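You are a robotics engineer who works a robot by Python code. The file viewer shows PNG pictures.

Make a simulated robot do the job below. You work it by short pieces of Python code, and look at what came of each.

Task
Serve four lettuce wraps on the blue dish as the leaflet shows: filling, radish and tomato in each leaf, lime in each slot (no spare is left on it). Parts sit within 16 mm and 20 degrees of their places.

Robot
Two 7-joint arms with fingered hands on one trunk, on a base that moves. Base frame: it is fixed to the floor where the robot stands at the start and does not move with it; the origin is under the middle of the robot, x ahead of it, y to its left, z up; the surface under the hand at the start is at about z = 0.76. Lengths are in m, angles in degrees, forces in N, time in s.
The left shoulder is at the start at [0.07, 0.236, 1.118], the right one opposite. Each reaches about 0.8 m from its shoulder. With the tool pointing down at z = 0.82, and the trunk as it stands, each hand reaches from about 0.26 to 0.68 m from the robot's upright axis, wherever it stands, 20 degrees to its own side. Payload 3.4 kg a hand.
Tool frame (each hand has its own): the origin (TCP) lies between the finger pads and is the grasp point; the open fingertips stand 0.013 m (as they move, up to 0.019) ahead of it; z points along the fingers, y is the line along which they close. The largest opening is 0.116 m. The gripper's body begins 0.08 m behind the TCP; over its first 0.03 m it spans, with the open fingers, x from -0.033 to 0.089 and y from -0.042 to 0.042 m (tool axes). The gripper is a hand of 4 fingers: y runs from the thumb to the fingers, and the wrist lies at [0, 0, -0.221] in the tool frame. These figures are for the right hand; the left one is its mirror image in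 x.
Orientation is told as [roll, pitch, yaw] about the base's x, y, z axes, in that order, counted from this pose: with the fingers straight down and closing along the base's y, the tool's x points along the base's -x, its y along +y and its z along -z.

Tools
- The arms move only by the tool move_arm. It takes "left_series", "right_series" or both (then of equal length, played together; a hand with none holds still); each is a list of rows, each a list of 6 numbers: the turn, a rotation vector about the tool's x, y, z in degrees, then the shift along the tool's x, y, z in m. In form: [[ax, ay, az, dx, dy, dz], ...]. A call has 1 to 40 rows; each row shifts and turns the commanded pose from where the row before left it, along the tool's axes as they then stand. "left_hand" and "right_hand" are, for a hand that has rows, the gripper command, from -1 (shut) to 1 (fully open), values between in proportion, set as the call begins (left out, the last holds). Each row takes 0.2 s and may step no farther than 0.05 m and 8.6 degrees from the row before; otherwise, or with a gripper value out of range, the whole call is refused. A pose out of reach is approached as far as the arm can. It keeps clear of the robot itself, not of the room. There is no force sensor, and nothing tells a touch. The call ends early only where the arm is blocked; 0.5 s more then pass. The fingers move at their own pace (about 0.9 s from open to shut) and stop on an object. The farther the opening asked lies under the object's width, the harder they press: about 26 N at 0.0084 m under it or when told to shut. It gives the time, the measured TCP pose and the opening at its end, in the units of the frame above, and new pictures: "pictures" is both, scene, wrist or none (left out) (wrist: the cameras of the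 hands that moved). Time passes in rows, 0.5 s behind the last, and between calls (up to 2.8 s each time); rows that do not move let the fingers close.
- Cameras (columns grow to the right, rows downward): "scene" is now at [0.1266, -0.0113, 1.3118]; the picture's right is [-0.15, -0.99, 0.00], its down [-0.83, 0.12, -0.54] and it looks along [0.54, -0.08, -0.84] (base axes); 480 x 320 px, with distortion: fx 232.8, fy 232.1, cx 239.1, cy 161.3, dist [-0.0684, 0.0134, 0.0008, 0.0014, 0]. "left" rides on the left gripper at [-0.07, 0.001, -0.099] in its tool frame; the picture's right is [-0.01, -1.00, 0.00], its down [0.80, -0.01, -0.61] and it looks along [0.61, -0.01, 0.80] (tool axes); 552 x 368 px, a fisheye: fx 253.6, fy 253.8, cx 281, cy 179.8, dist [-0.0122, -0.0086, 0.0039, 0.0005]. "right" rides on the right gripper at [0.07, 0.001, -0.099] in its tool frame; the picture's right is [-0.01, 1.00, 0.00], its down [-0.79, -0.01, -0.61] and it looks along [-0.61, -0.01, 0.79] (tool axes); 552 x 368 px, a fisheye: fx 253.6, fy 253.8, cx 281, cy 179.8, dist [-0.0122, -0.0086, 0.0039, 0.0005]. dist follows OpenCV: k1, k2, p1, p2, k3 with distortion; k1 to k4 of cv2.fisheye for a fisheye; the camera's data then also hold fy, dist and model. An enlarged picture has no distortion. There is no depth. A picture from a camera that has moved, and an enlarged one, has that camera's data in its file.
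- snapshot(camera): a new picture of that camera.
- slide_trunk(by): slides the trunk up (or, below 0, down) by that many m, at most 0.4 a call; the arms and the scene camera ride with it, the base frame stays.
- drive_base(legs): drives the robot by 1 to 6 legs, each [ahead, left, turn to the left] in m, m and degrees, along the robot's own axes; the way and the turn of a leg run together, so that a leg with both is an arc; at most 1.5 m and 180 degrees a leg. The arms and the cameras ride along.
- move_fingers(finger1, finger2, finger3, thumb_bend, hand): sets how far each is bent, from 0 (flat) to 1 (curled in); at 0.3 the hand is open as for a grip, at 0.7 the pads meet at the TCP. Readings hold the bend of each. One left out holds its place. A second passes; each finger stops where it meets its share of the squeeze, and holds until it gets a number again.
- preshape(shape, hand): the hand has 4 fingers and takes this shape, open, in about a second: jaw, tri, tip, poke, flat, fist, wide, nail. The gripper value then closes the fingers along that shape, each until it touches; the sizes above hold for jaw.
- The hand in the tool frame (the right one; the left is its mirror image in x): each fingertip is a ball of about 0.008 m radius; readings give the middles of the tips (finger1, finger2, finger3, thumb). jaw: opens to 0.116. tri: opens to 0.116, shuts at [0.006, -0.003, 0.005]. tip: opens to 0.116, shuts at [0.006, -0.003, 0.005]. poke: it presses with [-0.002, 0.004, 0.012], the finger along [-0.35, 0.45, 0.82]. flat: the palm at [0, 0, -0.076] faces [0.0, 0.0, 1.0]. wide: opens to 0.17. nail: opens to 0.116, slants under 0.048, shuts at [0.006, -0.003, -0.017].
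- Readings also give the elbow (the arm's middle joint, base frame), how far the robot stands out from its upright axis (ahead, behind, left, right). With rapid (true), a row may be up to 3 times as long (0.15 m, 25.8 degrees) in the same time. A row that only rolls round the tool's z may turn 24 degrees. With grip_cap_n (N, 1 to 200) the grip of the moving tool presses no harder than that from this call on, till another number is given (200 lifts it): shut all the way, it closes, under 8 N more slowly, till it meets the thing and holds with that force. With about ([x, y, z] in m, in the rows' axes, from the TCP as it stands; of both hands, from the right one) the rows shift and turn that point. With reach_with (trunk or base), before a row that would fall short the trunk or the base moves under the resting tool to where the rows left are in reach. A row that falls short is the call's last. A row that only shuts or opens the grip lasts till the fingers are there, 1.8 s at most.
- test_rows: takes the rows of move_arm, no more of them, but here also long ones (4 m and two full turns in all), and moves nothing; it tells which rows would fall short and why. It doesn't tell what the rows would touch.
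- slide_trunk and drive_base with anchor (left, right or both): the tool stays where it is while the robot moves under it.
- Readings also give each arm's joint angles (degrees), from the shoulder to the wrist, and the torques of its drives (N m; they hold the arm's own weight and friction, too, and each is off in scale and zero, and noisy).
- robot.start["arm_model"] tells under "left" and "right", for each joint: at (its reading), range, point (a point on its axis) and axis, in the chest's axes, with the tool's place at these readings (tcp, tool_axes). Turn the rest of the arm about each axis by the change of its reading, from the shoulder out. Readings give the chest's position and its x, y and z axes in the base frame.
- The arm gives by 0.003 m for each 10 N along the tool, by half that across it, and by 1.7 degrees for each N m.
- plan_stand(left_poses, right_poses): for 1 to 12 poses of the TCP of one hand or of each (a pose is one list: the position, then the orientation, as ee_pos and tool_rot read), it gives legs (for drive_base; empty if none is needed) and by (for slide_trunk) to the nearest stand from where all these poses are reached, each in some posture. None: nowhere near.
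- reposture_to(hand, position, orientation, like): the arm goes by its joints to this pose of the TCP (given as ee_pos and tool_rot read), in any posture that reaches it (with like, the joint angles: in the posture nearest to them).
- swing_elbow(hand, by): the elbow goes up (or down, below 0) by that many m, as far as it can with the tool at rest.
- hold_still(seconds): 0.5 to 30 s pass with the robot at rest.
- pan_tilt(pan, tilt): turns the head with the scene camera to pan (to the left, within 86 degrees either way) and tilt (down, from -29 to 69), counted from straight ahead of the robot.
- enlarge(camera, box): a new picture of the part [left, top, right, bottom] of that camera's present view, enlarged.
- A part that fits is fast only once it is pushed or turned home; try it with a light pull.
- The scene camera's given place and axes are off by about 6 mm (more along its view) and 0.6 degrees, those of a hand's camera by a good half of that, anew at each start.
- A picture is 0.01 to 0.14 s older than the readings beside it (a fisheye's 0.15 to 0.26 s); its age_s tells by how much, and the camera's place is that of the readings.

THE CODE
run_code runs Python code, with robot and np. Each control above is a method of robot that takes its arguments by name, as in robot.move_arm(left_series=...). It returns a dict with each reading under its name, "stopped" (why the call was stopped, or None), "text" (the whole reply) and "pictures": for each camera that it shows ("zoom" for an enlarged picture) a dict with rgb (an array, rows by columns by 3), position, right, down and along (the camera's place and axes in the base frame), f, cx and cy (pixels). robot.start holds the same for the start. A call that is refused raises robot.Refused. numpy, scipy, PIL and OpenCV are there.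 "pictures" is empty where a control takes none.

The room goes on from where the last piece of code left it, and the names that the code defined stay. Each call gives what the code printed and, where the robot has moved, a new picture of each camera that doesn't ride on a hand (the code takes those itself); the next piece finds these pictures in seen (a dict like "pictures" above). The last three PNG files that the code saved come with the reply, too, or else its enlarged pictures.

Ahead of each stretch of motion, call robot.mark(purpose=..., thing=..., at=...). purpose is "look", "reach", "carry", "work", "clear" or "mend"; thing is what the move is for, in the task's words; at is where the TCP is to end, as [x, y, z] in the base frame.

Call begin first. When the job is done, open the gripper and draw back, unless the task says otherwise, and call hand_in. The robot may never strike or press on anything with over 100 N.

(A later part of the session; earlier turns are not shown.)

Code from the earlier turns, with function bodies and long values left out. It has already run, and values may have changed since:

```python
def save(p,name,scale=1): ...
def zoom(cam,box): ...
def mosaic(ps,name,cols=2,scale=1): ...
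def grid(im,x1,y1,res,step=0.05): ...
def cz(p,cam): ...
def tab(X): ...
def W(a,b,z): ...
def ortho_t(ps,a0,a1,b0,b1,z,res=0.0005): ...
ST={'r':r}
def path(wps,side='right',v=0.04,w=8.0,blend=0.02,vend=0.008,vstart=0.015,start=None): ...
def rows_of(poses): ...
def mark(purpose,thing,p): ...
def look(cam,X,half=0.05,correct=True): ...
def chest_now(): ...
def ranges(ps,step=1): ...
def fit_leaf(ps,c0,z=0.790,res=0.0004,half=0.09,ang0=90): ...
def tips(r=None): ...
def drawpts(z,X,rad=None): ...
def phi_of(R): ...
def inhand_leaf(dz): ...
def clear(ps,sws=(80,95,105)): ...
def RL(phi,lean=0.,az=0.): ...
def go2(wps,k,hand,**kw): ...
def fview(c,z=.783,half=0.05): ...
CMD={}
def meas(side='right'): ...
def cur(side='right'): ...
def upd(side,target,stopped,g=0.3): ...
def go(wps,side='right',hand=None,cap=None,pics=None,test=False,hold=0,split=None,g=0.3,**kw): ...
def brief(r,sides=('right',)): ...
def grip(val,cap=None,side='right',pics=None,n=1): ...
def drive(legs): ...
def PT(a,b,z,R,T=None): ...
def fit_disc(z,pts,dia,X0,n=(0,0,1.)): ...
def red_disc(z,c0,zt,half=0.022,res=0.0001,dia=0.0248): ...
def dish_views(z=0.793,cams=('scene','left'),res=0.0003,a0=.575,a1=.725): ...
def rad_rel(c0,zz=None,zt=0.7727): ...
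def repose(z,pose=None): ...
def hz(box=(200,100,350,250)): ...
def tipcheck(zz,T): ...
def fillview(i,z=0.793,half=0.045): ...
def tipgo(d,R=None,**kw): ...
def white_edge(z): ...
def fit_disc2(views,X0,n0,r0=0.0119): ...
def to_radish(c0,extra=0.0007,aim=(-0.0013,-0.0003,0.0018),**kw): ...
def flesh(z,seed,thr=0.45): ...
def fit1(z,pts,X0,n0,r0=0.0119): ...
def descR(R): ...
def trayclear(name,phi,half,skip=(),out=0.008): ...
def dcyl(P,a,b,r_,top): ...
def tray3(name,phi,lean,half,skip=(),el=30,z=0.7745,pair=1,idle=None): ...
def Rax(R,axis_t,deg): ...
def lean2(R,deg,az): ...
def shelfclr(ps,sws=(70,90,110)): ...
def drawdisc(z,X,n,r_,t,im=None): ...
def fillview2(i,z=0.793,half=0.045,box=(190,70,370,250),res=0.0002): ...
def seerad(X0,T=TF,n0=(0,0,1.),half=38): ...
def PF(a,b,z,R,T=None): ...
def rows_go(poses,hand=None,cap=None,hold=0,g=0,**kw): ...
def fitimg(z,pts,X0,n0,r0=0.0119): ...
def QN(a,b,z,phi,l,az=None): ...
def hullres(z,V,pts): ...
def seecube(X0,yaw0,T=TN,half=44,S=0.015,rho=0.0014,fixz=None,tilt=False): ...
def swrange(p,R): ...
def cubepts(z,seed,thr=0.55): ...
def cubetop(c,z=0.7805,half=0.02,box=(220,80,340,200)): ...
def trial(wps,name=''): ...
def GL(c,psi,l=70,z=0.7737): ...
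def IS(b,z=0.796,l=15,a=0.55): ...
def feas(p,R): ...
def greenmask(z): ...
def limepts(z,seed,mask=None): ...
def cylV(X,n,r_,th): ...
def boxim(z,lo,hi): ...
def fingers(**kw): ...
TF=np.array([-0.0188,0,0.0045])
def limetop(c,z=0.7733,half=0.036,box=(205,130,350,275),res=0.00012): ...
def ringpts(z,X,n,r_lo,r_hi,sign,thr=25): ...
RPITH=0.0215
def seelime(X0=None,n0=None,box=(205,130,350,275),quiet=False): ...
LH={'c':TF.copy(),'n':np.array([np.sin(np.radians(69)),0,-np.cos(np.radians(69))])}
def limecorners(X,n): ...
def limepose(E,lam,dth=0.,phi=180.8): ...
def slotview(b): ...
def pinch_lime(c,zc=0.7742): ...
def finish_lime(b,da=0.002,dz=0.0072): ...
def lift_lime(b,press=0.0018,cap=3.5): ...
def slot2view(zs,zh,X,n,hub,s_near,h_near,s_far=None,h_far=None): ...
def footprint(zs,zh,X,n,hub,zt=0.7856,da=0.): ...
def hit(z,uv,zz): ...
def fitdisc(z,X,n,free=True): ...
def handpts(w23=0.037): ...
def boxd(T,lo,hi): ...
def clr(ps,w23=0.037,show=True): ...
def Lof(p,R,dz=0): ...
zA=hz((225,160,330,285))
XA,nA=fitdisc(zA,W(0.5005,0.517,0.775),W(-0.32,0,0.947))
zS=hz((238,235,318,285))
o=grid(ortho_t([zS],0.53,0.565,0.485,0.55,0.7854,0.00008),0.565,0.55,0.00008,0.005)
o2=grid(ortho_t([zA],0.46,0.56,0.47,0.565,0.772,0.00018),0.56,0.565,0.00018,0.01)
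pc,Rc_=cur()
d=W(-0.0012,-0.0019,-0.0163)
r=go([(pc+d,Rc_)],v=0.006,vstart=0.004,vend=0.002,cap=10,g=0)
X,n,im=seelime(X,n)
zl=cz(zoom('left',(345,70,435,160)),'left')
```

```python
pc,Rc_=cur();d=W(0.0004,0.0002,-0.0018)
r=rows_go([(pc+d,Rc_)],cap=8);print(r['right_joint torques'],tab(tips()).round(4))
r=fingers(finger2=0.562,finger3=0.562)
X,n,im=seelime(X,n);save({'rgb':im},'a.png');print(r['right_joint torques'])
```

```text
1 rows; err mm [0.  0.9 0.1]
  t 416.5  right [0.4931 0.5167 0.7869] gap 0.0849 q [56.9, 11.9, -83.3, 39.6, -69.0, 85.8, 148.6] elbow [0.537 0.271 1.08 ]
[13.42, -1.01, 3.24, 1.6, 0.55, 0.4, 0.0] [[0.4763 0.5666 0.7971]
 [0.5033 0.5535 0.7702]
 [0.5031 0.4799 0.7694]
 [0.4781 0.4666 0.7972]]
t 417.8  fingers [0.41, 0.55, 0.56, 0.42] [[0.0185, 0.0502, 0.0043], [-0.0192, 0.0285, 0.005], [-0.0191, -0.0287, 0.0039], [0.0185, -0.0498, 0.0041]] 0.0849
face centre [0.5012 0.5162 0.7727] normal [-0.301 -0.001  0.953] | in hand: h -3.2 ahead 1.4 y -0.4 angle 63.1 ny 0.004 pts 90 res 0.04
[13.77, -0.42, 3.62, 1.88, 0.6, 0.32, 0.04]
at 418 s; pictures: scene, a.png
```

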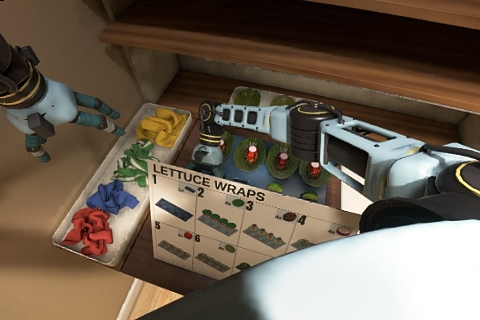

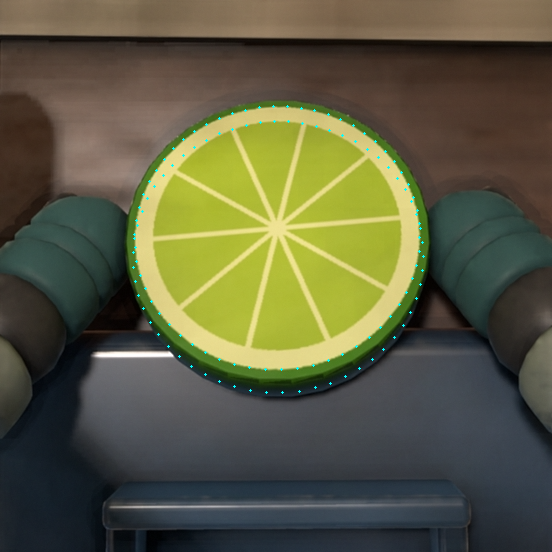

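```python
pc,Rc_=cur();mark('carry','lime',IS(0.518,0.796,22,0.546)[0])
r=rows_go([(pc+W(-0.0002*k,0,dz),Rc_) for k,dz in enumerate((0.002,0.006,0.012,0.018))],cap=8)
X,n,im=seelime();ok=abs(LH['c']-TF).max()<0.007;print(ok)
if ok:
    pc,Rc_=cur();r=robot.slide_trunk(by=0.04);ST['r']=r;CMD['right']=(pc+[0,0,0.04],Rc_);brief(r)
    print(tab(tips()).round(4),tab(meas()[0]-cur()[0]),tab(r['chest position']))
    X,n,im=seelime()
save({'rgb':im},'a.png')
wps=[(W(0.512,0.517,0.853),RL(45,35,180.8)),(W(0.520,0.517,0.856),RL(90,26,180.8)),(W(0.534,0.517,0.850),RL(140,19,180.8)),IS(0.5178,0.830,14,0.5415),IS(0.5178,0.8165,14,0.5415)]
pp=go(wps,test=True);clr(pp,0.029);shelfclr2(pp,(70,80))
ps,th=limepose((0.5475,0.518,0.7895),14);print(tab(ps[0]+ps[1]@TF).round(4),th)
```

```text
4 rows; err mm [2.  2.2 0.4]
  t 419.1  right [0.4945 0.518  0.8052] gap 0.0849 q [58.0, 14.3, -83.0, 44.8, -68.6, 86.3, 151.9] elbow [0.546 0.261 1.084]
face centre [0.5025 0.5173 0.7898] normal [-0.272 -0.001  0.962] | in hand: h -1.9 ahead 1.7 y -0.7 angle 61.7 ny 0.000 pts 90 res 0.02
True
  t 420.3  right [0.4939 0.5179 0.8445] gap 0.0849 q [58.2, 14.6, -83.2, 45.2, -68.3, 86.3, 152.1] elbow [0.55  0.259 1.122]
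[[0.4771 0.5679 0.8547]
 [0.5031 0.5465 0.8271]
 [0.5048 0.4893 0.8281]
 [0.4789 0.4679 0.8552]] [ 0.0014  0.0021 -0.0003] [0.139  0.2776 1.2655]
face centre [0.5018 0.5172 0.8291] normal [-0.27  -0.001  0.962] | in hand: h -2.0 ahead 1.7 y -0.7 angle 61.8 ny -0.000 pts 90 res 0.03
26 rows: every row is in reach
{'table': (0.0389, 26), 'dish': (0.0269, 26), 'slot': (0.0226, 26), 'lime': (0.1168, 26), 'leaf': (0.017, 16), 'leaflet': (0.039, 0), 'tray': (0.3512, 26)}
sw 70 shelf 0.016 leaflet 0.076 qend [  55.   20.  -76.   63. -106.   79.  -11.] L 0.521
sw 80 shelf 0.016 leaflet 0.089 qend [ 61.  21. -86.  63. -98.  74. -10.] L 0.521
[0.5437 0.5172 0.8138] 14.227910980988403
at 420 s; pictures: scene, a.png
```

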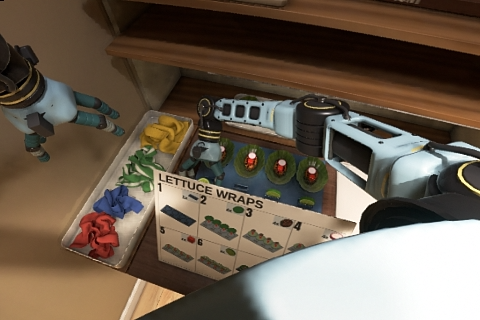

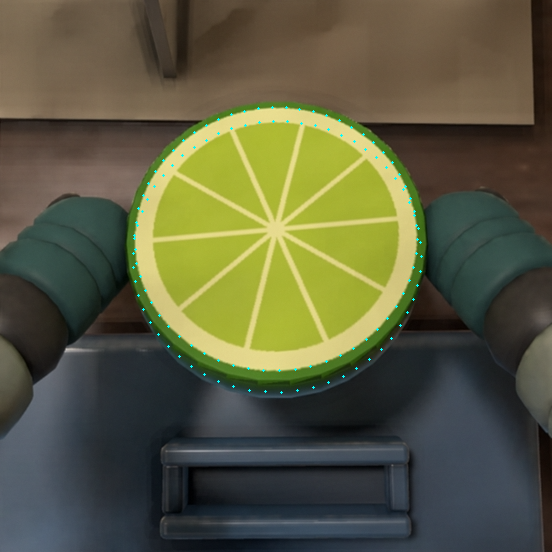

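```python
wps=[(W(0.512,0.517,0.853),RL(45,35,180.8)),(W(0.520,0.517,0.856),RL(90,26,180.8)),(W(0.534,0.517,0.850),RL(140,19,180.8)),IS(0.517,0.828,15,0.5425),IS(0.517,0.8135,15,0.5425)]
r=go(wps,cap=8,vend=0.004,hold=1,g=0)
X,n,im=seelime();limecorners(X,n);zs,zh=slotview(0.519)
```

```text
28 rows; err mm [1.  1.4 0.9] deg [-0.2  0.  -0.1] swivel 83
  t 426.2  right [0.5628 0.5187 0.8139] gap 0.0849 q [62.0, 21.3, -89.3, 62.9, -94.1, 72.2, -10.4] elbow [0.568 0.234 1.143]
face centre [0.5453 0.5193 0.8133] normal [0.974 0.014 0.223] | in hand: h -1.8 ahead 1.7 y -0.7 angle 62.1 ny -0.002 pts 90 res 0.04
theta 12.9 yaw 0.8 far corner [0.5505 0.5194 0.7909] near corner [0.5427 0.5193 0.7891]
at 426 s; pictures: scene, a.png, b.png
```

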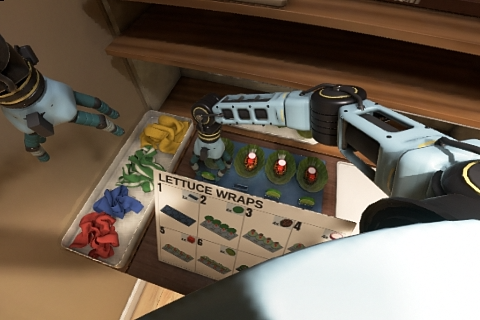

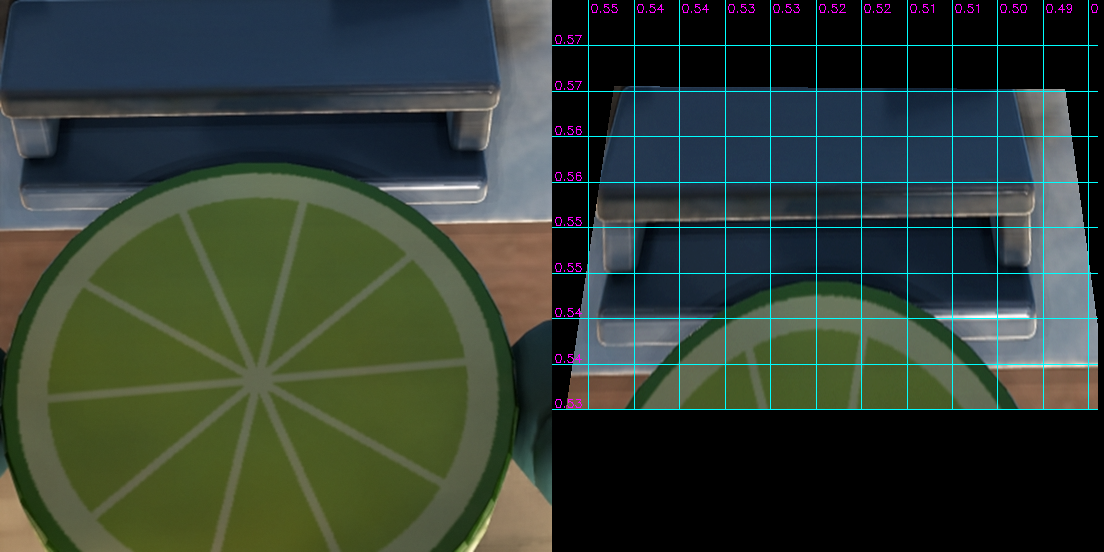

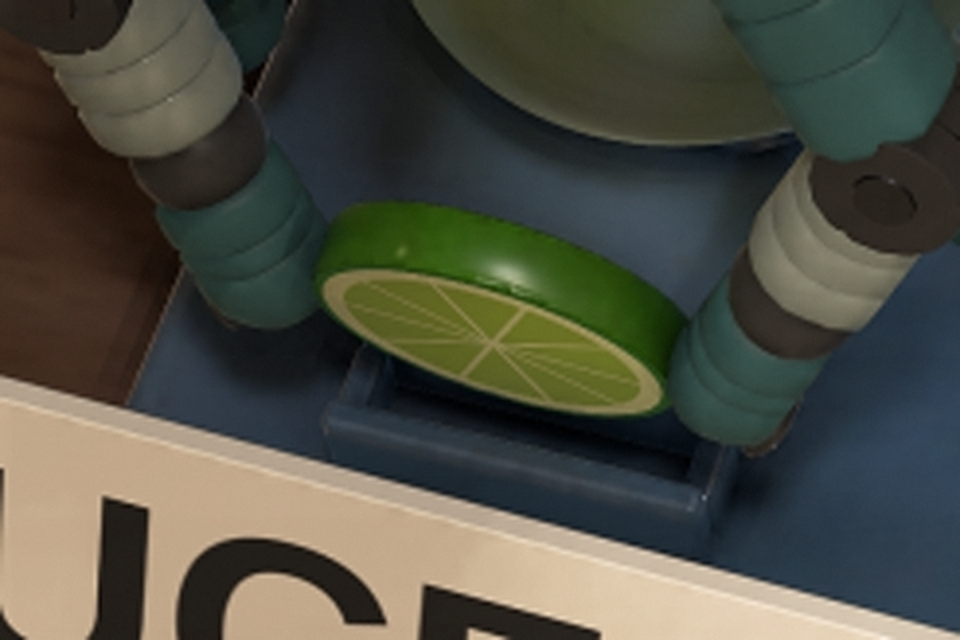

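```python
footprint(zs,zh,X,n,(493,343),zt=0.7854)
```

```text
theta 12.9 yaw 0.8 far corner [0.5505 0.5194 0.7909] near corner [0.5427 0.5193 0.7891]
duv [28.9533 -2.5955]
at 426 s; pictures: b.png, a.png
```

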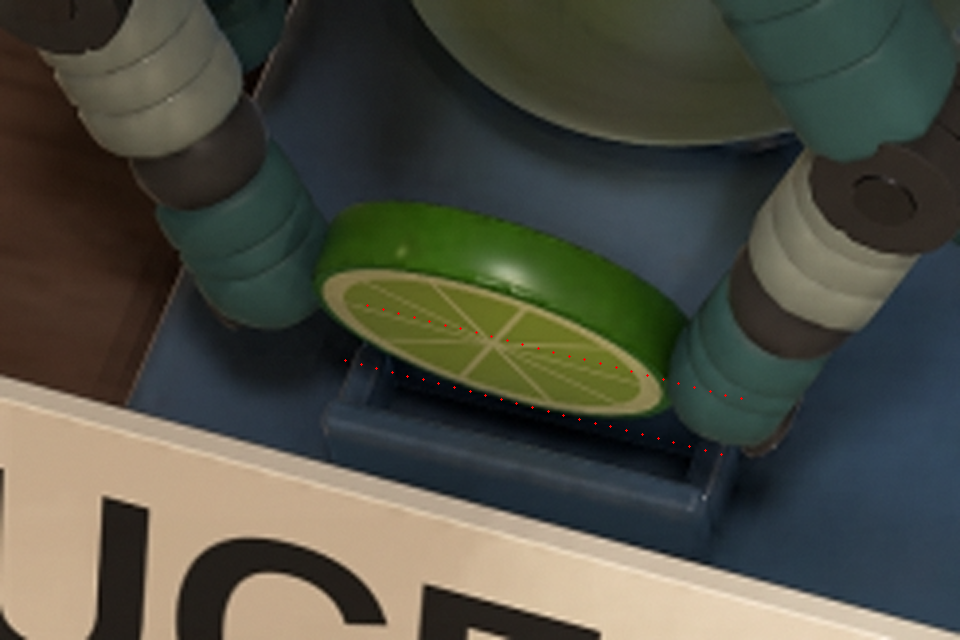

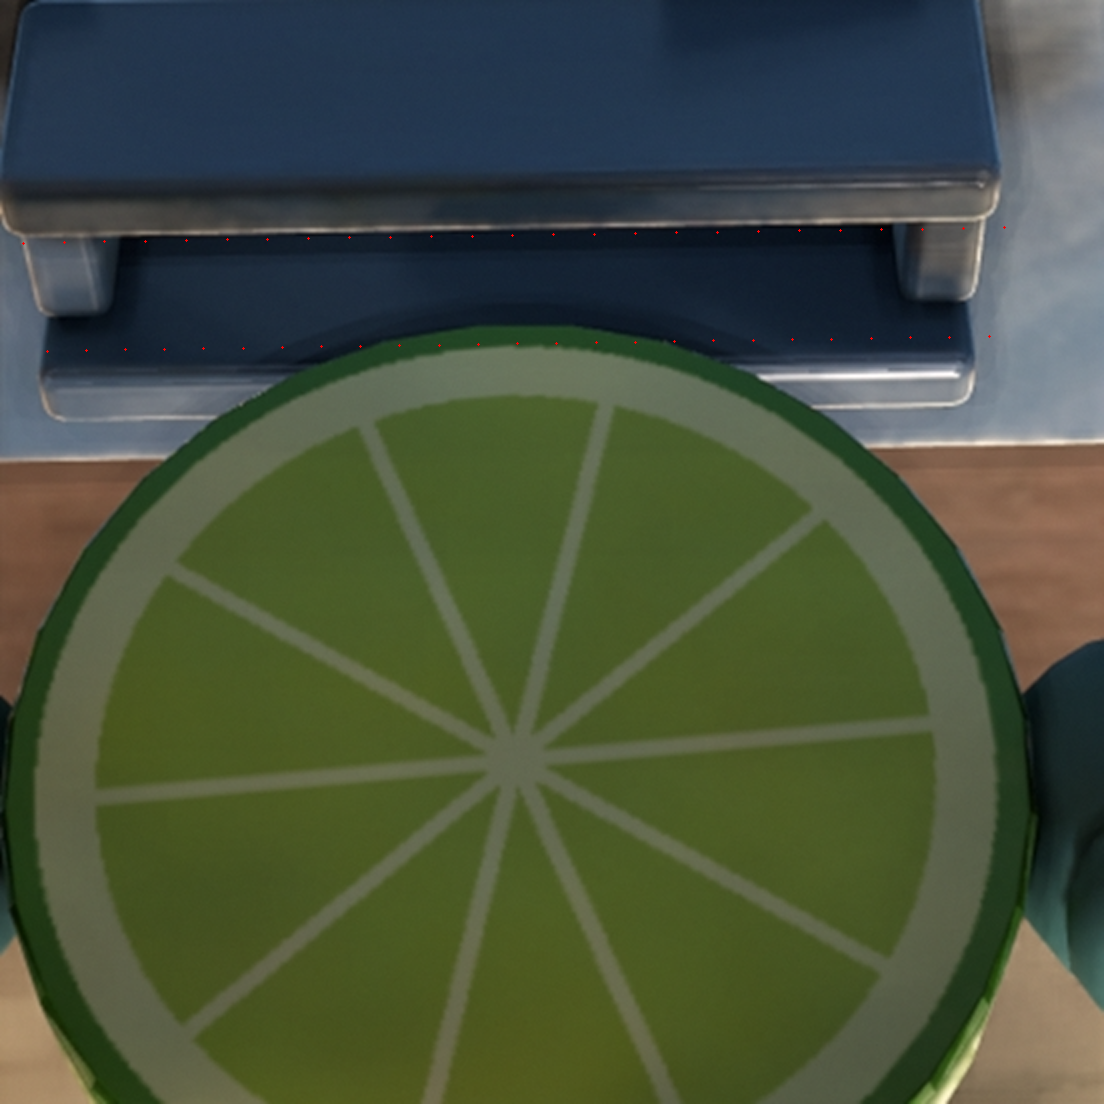

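```python
pc,Rc_=cur()
r=rows_go([(pc+W(da,db,dz),Rc_) for da,db,dz in ((-0.0008,0,-0.002),(-0.0014,0,-0.0045))],cap=8,hold=1)
X,n,im=seelime();limecorners(X,n);zs,zh=slotview(0.519);save(zh,'c.png',2)
```

```text
3 rows; err mm [-0.2  0.4  1.8]
  t 427.1  right [0.5602 0.5177 0.8103] gap 0.0849 q [61.7, 20.9, -89.5, 62.4, -94.3, 71.7, -10.4] elbow [0.565 0.239 1.14 ]
face centre [0.5427 0.5183 0.8097] normal [0.974 0.014 0.224] | in hand: h -1.8 ahead 1.7 y -0.7 angle 62.1 ny -0.002 pts 90 res 0.05
theta 12.9 yaw 0.8 far corner [0.5479 0.5184 0.7872] near corner [0.5401 0.5183 0.7854]
at 427 s; pictures: scene, a.png, b.png, c.png
```

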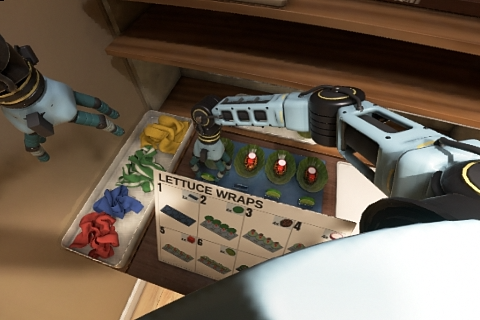

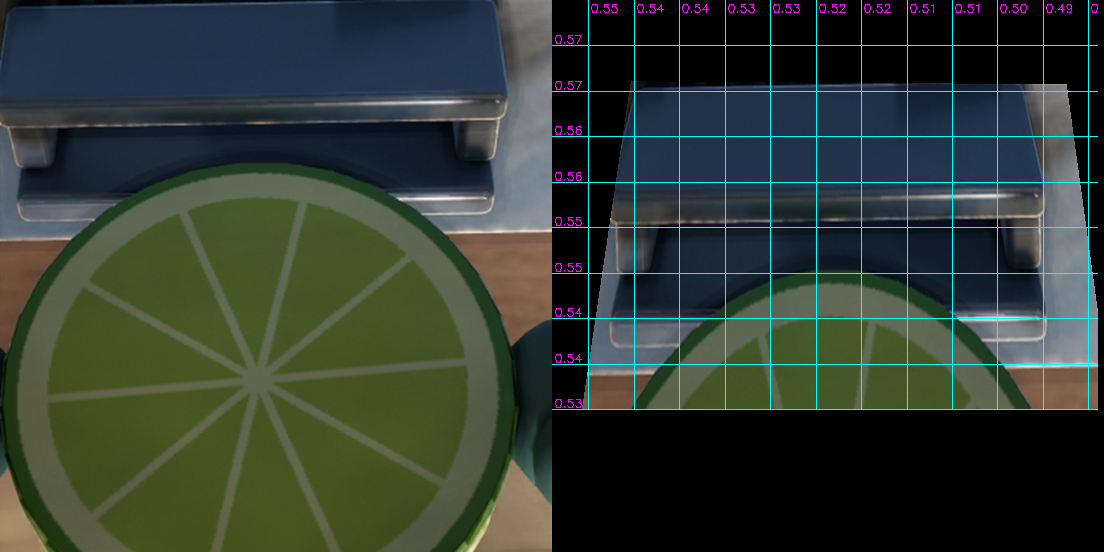

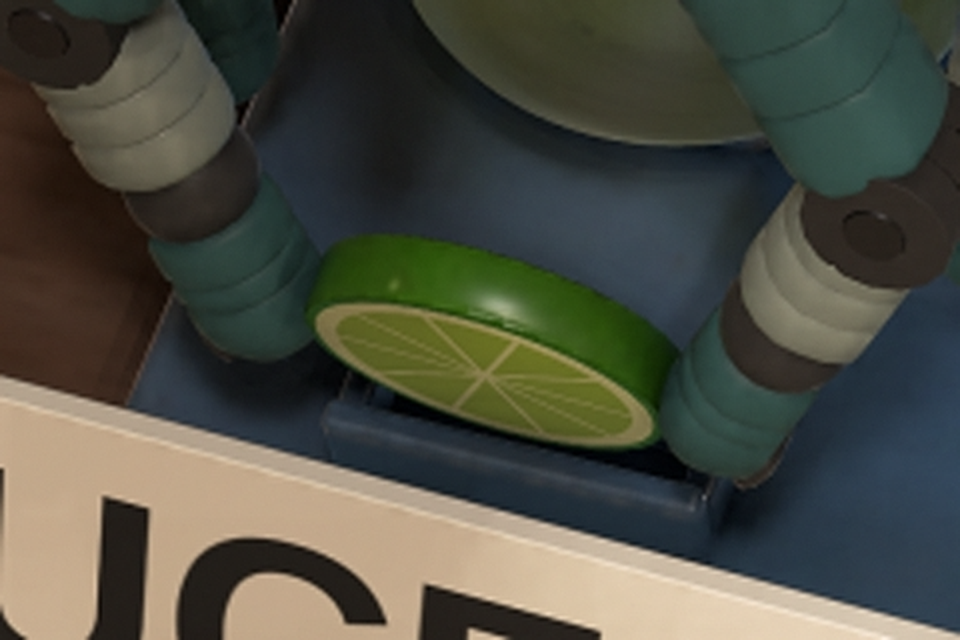

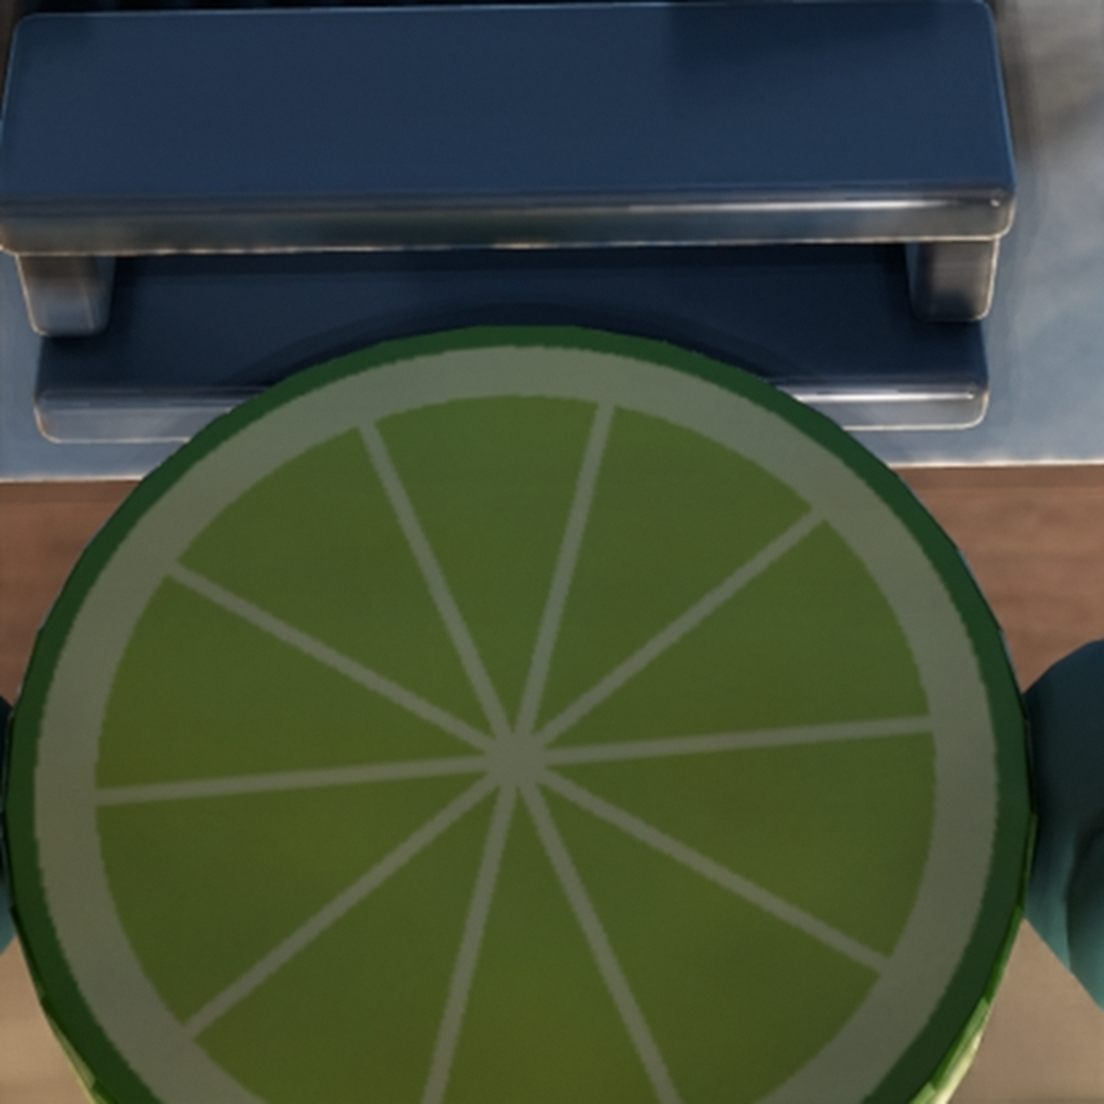

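```python
pc,Rc_=cur()
r=rows_go([(pc+W(da*1e-3,0,dz*1e-3),Rc_) for da,dz in ((1.4,0),(1.3,-1.2),(0.4,-2.2),(-0.4,-3.2),(-0.4,-4.4),(0.1,-5.6))],cap=8,hold=1)
X,n,im=seelime();limecorners(X,n);zs,zh=slotview(0.519)
```

```text
7 rows; err mm [-0.4 -0.3 -0.1]
  t 429.0  right [0.5601 0.517  0.8028] gap 0.0849 q [61.1, 20.3, -89.6, 61.3, -94.4, 71.2, -11.0] elbow [0.564 0.243 1.137]
face centre [0.5337 0.5156 0.7928] normal [ 0.998  0.062 -0.004] | in hand: h 6.7 ahead 10.6 y 0.5 angle 75.2 ny -0.050 pts 8 res 0.10
theta -0.2 yaw 3.5 far corner [0.5336 0.5156 0.7698] near corner [0.5256 0.5151 0.7698]
at 429 s; pictures: scene, a.png, b.png
```

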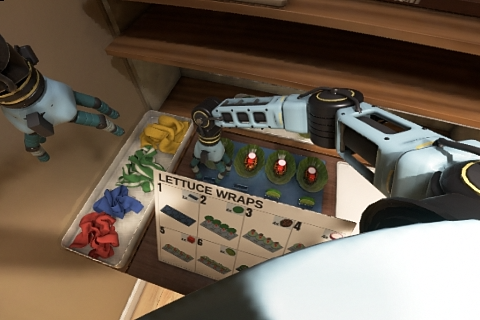

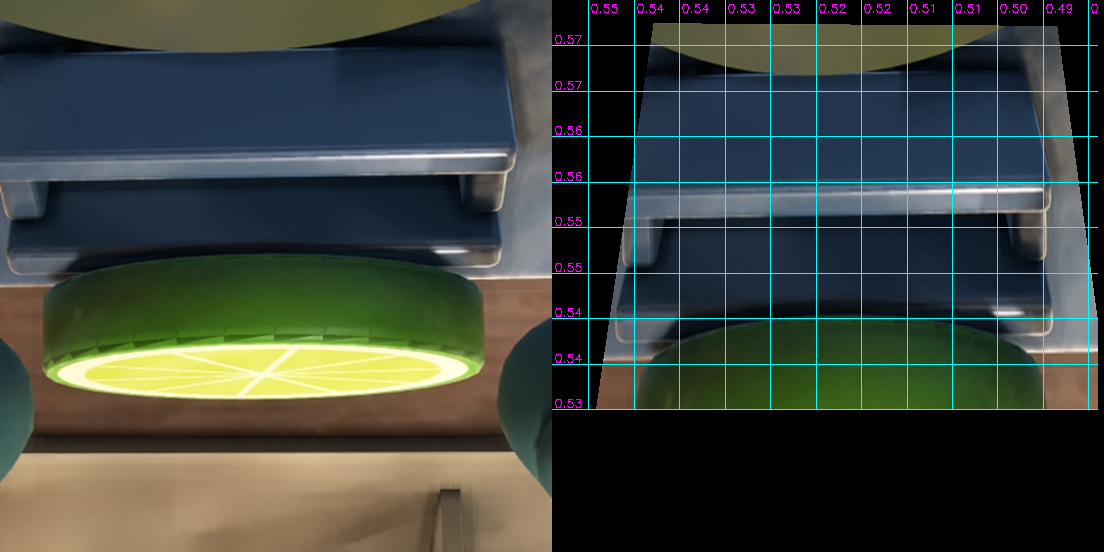

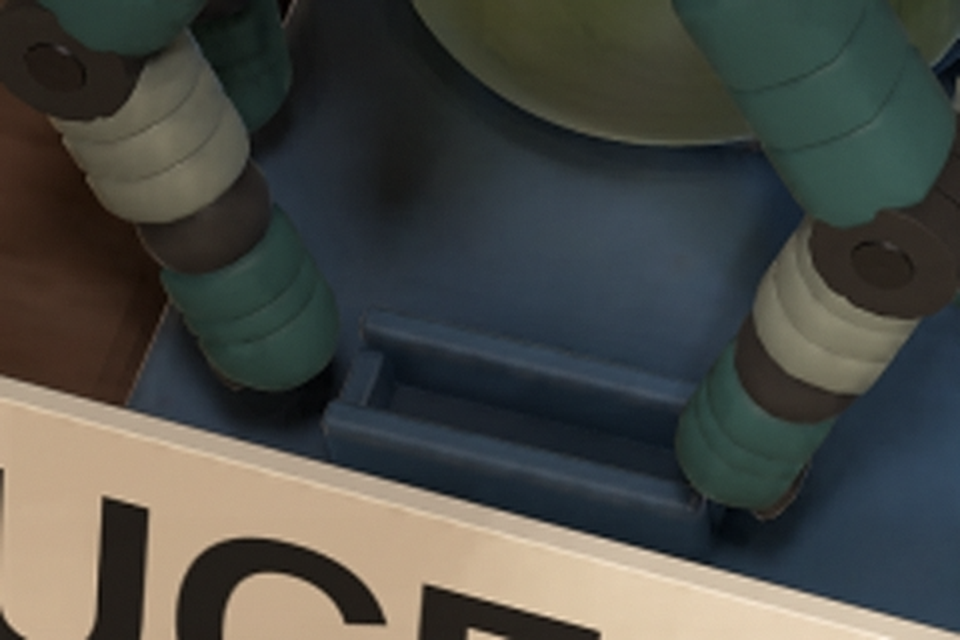

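```python
r=robot.hold_still(seconds=0.6);ST['r']=r;print(r['time_s'])
zl=cz(zoom('left',(330,80,420,170)),'left');save(zl,'a.png',2)
zr=hz((190,130,370,270));save(zr,'b.png',2)
```

```text
429.6
at 430 s; pictures: scene, a.png, b.png
```

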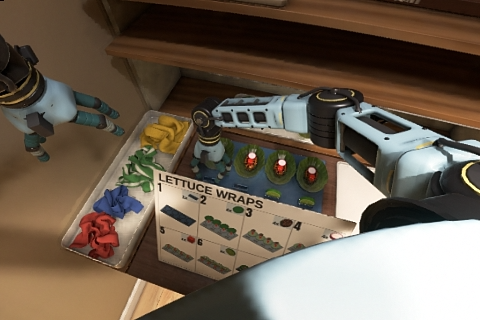

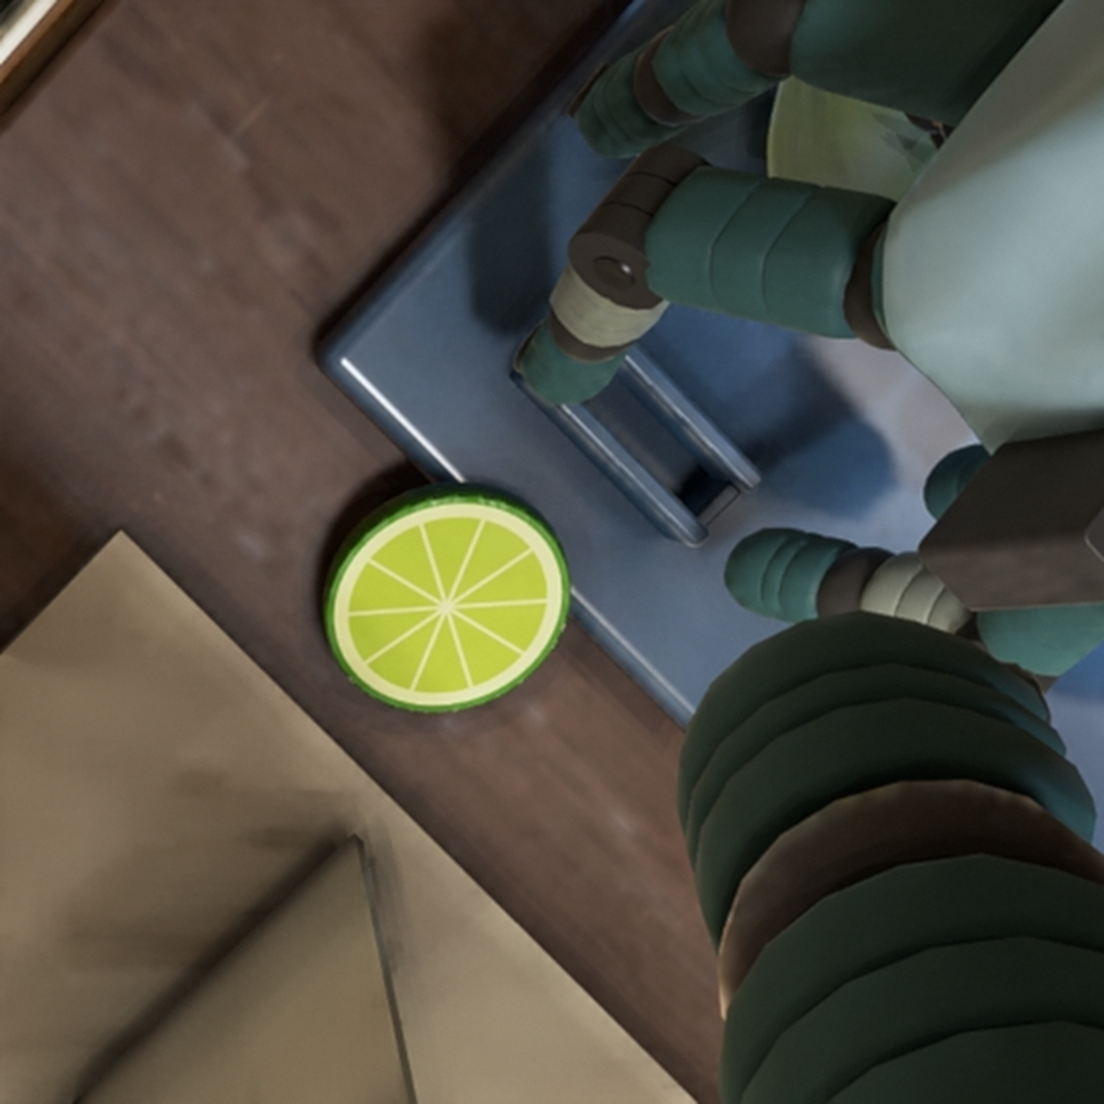

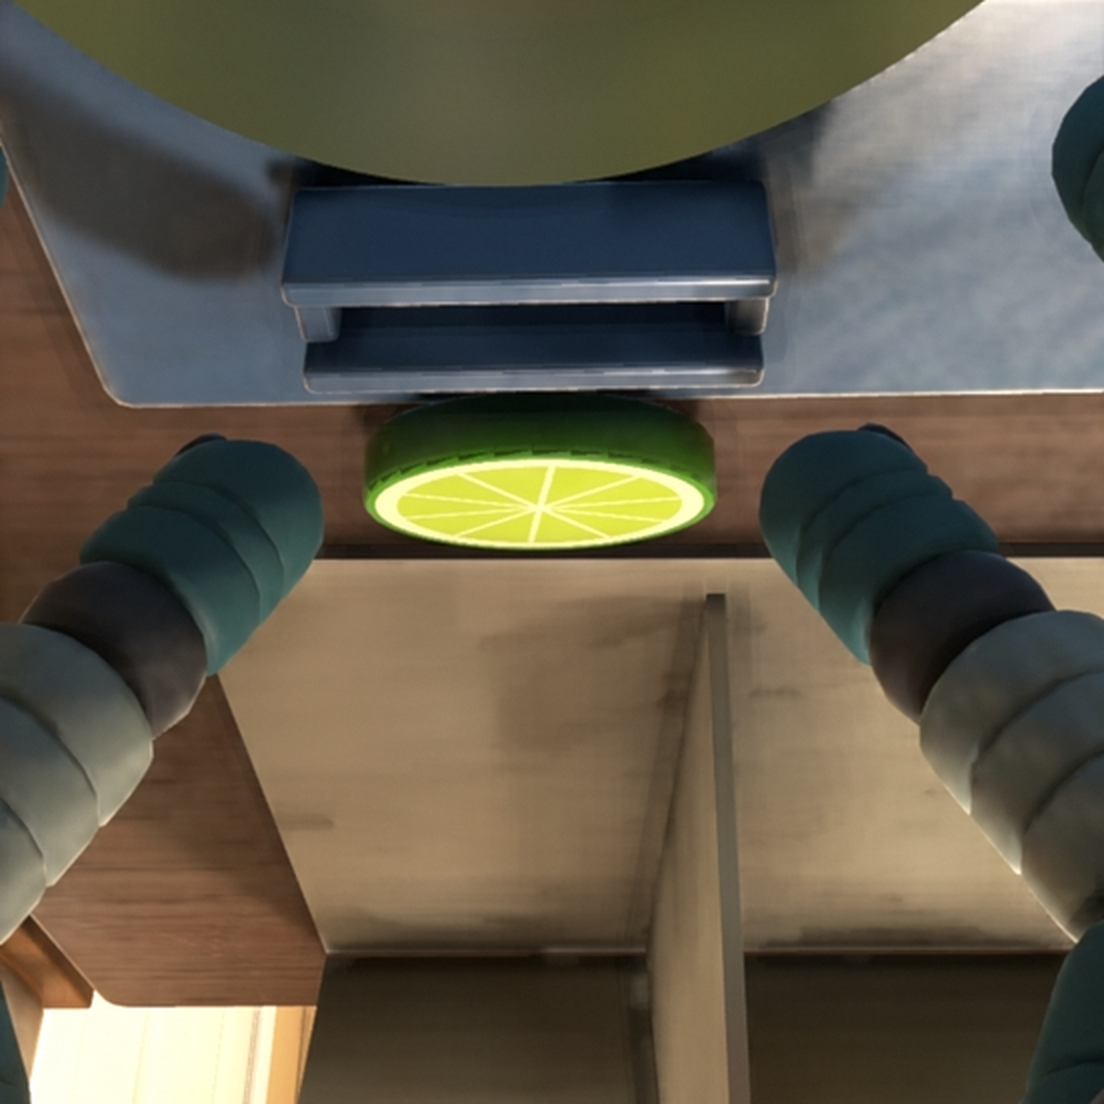

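```python
CL=np.array([0.5012,0.5172,0.7711]);fin=GL(CL[:2],180.8,47,0.7716)
wps=[PF(0.535,0.517,0.832,RL(179,16,180.8),TF),(W(0.526,0.517,0.851),RL(140,21,180.8)),(W(0.520,0.517,0.856),RL(90,27,180.8)),(W(0.512,0.517,0.853),RL(45,36,180.8)),GL(CL[:2]+[-0.001,-0.001],180.8,47,0.827)]
pp=path(wps);clr(pp[2:]);shelfclr2(pp,(70,80))
mark('mend','lime',fin[0])
r=go(wps,cap=10)
r=fingers(finger2=0.505,finger3=0.505)
pc,Rc_=cur();r=robot.slide_trunk(by=-0.04);ST['r']=r;CMD['right']=(pc+[0,0,-0.04],Rc_);brief(r)
print(tab(tips()).round(4),tab(meas()[0]-cur()[0]),tab(r['chest position']))
X,n,im=seelime(W(0.5005,0.5165,0.7745),nA);save({'rgb':im},'a.png')
```

```text
{'table': (0.0539, 0), 'dish': (0.0419, 0), 'slot': (0.0314, 17), 'lime': (0.1161, 0), 'leaf': (0.0187, 7), 'leaflet': (0.0371, 24), 'tray': (0.3518, 0)}
sw 70 shelf 0.014 leaflet 0.073 qend [ 55.  13. -75.  42. -75.  90. 152.] L 0.559
sw 80 shelf 0.014 leaflet 0.086 qend [ 59.  13. -85.  42. -66.  86. 150.] L 0.559
26 rows; err mm [0.3 2.3 0.1] deg [ 0.2 -0.  -0.1] swivel 78
  t 435.2  right [0.491  0.5184 0.8439] gap 0.0849 q [57.8, 14.1, -82.9, 44.1, -67.6, 86.4, 151.2] elbow [0.543 0.265 1.126]
t 436.0  fingers [0.41, 0.51, 0.51, 0.42] [[0.0185, 0.0502, 0.0043], [-0.0189, 0.0358, 0.0046], [-0.0195, -0.0358, 0.0049], [0.0185, -0.0498, 0.0041]] 0.0849
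  t 437.2  right [0.4917 0.5185 0.8044] gap 0.0849 q [57.7, 13.5, -82.8, 42.9, -67.8, 86.7, 150.6] elbow [0.544 0.264 1.086]
[[0.4751 0.5684 0.8151]
 [0.5006 0.5544 0.7875]
 [0.5019 0.4829 0.7867]
 [0.4769 0.4684 0.8151]] [0.0009 0.0017 0.0006] [0.1399 0.2776 1.2285]
face centre [0.5008 0.5175 0.7756] normal [-0.32  -0.001  0.947] | in hand: h 10.8 ahead 4.1 y -1.2 angle 65.8 ny 0.005 pts 90 res 0.24
at 437 s; pictures: scene, a.png
```

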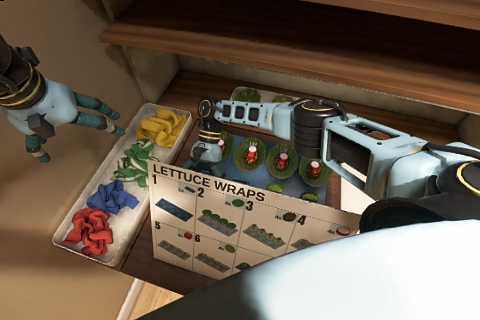

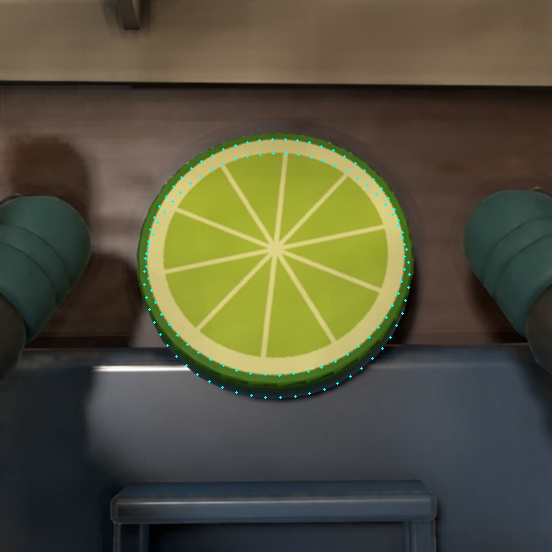

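```python
def rel():
    global X,n
    X,n,im=seelime(X,n);p,R=meas();d=tab(X-p);print('   lime-TCP mm',(d*1000).round(2));return d,im
def trunk(by):
    pc,Rc_=cur();r=robot.slide_trunk(by=by);ST['r']=r;CMD['right']=(pc+[0,0,by],Rc_);brief(r);return r
pc,Rc_=cur()
r=go([(pc+W(0.0016,-0.0004,-0.0105),Rc_)],v=0.006,vstart=0.004,vend=0.002,cap=10,g=0,hold=1)
d0,im=rel();c0=LH['c'].copy()
dz=-float(np.clip((tips()[1:3].mean(0)-X)@n+0.004,0.002,0.008))/0.947;print(dz)
r=trunk(dz);d1,im=rel();print('moved (from in-hand change)',tab(cur()[1]@(c0-LH['c']))*1000);save({'rgb':im},'a.png');print(r['right_joint torques'],tab(tips()).round(4))
```

```text
3 rows; err mm [ 0.2  0.2 -0.8] deg [ 0.1 -0.  -0.1] swivel 78
  t 438.2  right [0.4926 0.5166 0.7925] gap 0.0849 q [57.0, 11.7, -83.0, 38.9, -67.9, 86.8, 148.3] elbow [0.536 0.272 1.081]
face centre [0.5016 0.517  0.7736] normal [-0.324 -0.002  0.946] | in hand: h 1.3 ahead 1.1 y 0.3 angle 65.9 ny 0.004 pts 90 res 0.09
   lime-TCP mm [  9.01   0.44 -18.9 ]
-0.0056297513044198085
  t 439.0  right [0.4924 0.5174 0.7879] gap 0.0849 q [57.0, 11.6, -82.9, 38.7, -68.1, 86.8, 148.2] elbow [0.536 0.27  1.078]
face centre [0.5008 0.5176 0.7751] normal [-0.323 -0.002  0.946] | in hand: h -4.6 ahead -0.3 y 0.1 angle 65.9 ny 0.004 pts 90 res 0.03
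   lime-TCP mm [  8.39   0.2  -12.8 ]
moved (from in-hand change) [ 0.6171  0.2392 -6.0997]
[13.24, -0.83, 3.72, 1.76, 0.61, 0.29, 0.0] [[0.4761 0.5674 0.7986]
 [0.5016 0.5533 0.771 ]
 [0.5026 0.4817 0.7702]
 [0.4774 0.4674 0.7985]]
at 439 s; pictures: scene, a.png
```

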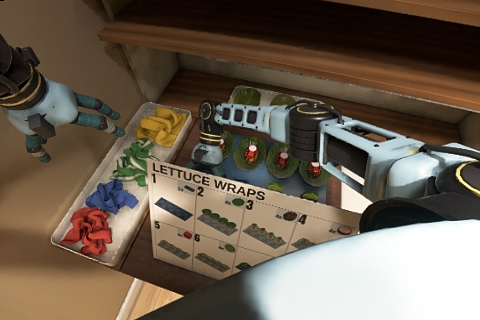

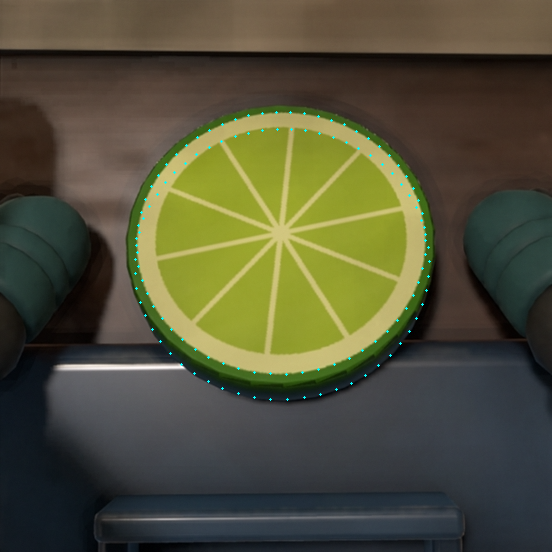

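```python
r=fingers(finger2=0.572,finger3=0.572)
X,n,im=seelime(X,n);print(r['right_joint torques'])
ok=abs(LH['c']-TF).max()<0.007
if ok:
    pc,Rc_=cur();mark('carry','lime',IS(0.518,0.796,22,0.546)[0])
    r=rows_go([(pc+W(-0.0002*k,0,dz),Rc_) for k,dz in enumerate((0.002,0.006,0.012,0.018))],cap=10)
    X,n,im=seelime();ok=abs(LH['c']-TF).max()<0.007
if ok:
    r=trunk(0.0456);X,n,im=seelime();print(r['right_fingertips'],r['right_bend'])
save({'rgb':im},'a.png')
for lam in (22,24,26):
    ps,th=limepose((0.546,0.518,0.7905),lam);print(lam,tab(ps[0]+ps[1]@TF).round(4),th)
```

```text
t 440.3  fingers [0.41, 0.56, 0.56, 0.42] [[0.0185, 0.0502, 0.0043], [-0.0188, 0.0276, 0.0049], [-0.0188, -0.0287, 0.0049], [0.0185, -0.0498, 0.0041]] 0.0849
face centre [0.5006 0.5168 0.7717] normal [-0.262  0.005  0.965] | in hand: h -1.2 ahead 0.7 y -0.1 angle 62.2 ny 0.010 pts 90 res 0.01
[13.77, -0.6, 3.5, 1.83, 0.61, 0.34, 0.03]
4 rows; err mm [1.9 0.2 0.5]
  t 441.7  right [0.4937 0.5165 0.8062] gap 0.0849 q [58.1, 14.9, -82.5, 45.3, -67.7, 86.9, 152.0] elbow [0.546 0.26  1.08 ]
face centre [0.5019 0.5161 0.7891] normal [-0.242  0.007  0.97 ] | in hand: h -0.4 ahead 0.5 y -0.2 angle 61.0 ny 0.012 pts 90 res 0.02
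  t 442.7  right [0.4932 0.5171 0.8505] gap 0.0849 q [58.2, 14.9, -82.8, 45.3, -67.4, 86.9, 151.9] elbow [0.548 0.26  1.129]
face centre [0.5015 0.5166 0.8334] normal [-0.243  0.007  0.97 ] | in hand: h -0.5 ahead 0.4 y -0.2 angle 61.1 ny 0.013 pts 90 res 0.04
[[0.0185, 0.0502, 0.0043], [-0.0188, 0.0276, 0.0049], [-0.0187, -0.0284, 0.006], [0.0185, -0.0498, 0.0041]] [0.41, 0.56, 0.56, 0.42]
22 [0.547  0.5174 0.8151] 6.932255773066398
24 [0.5478 0.5174 0.815 ] 4.933213712937777
26 [0.5487 0.5174 0.815 ] 2.9341658967701196
at 443 s; pictures: scene, a.png
```

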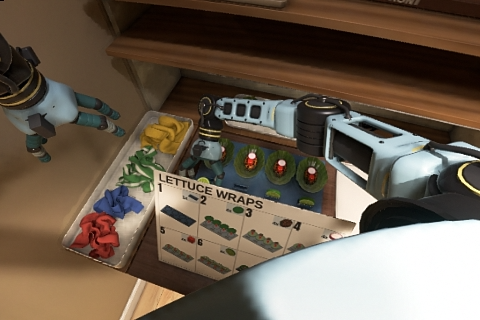

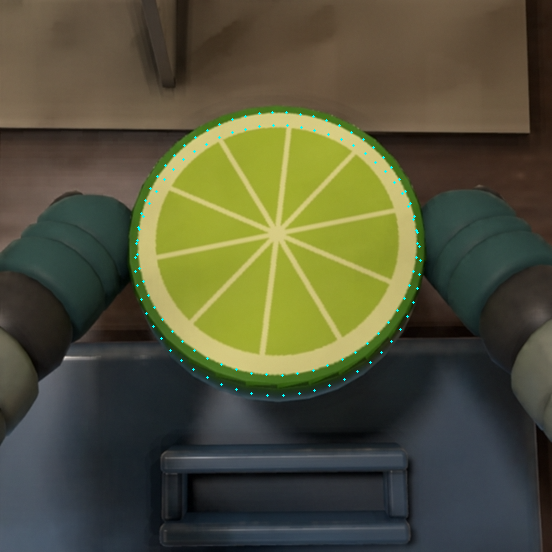

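```python
wps=[(W(0.512,0.517,0.853),RL(45,35,180.8)),(W(0.520,0.517,0.856),RL(90,26,180.8)),(W(0.534,0.517,0.848),RL(140,20,180.8)),IS(0.517,0.826,22,0.543),IS(0.517,0.8140,25,0.5462)]
pp=path(wps);clr(pp,0.029);shelfclr2(pp,(70,80))
r=go(wps,cap=10,vend=0.004,hold=3,g=0)
X,n,im=seelime();limecorners(X,n);zs,zh=slotview(0.519);save(zh,'c.png',2)
```

```text
{'table': (0.0296, 26), 'dish': (0.0176, 26), 'slot': (0.02, 26), 'lime': (0.1148, 23), 'leaf': (0.0146, 26), 'leaflet': (0.0397, 11), 'tray': (0.3481, 26)}
sw 70 shelf 0.015 leaflet 0.078 qend [ 56.  14. -74.  45. -95.  81. -26.] L 0.555
sw 80 shelf 0.014 leaflet 0.091 qend [ 60.  15. -84.  45. -85.  77. -26.] L 0.555
30 rows; err mm [0.8 1.7 0.1] deg [ 0.  -0.  -0.1] swivel 80
  t 448.8  right [0.5659 0.5189 0.8102] gap 0.0849 q [59.8, 16.1, -84.4, 47.0, -85.5, 77.1, -24.4] elbow [0.551 0.254 1.132]
face centre [0.5469 0.5193 0.8127] normal [0.998 0.003 0.064] | in hand: h -0.3 ahead 0.5 y -0.2 angle 61.3 ny 0.009 pts 90 res 0.06
theta 3.7 yaw 0.2 far corner [0.5484 0.5193 0.7897] near corner [0.5404 0.5193 0.7892]
at 449 s; pictures: scene, a.png, b.png, c.png
```

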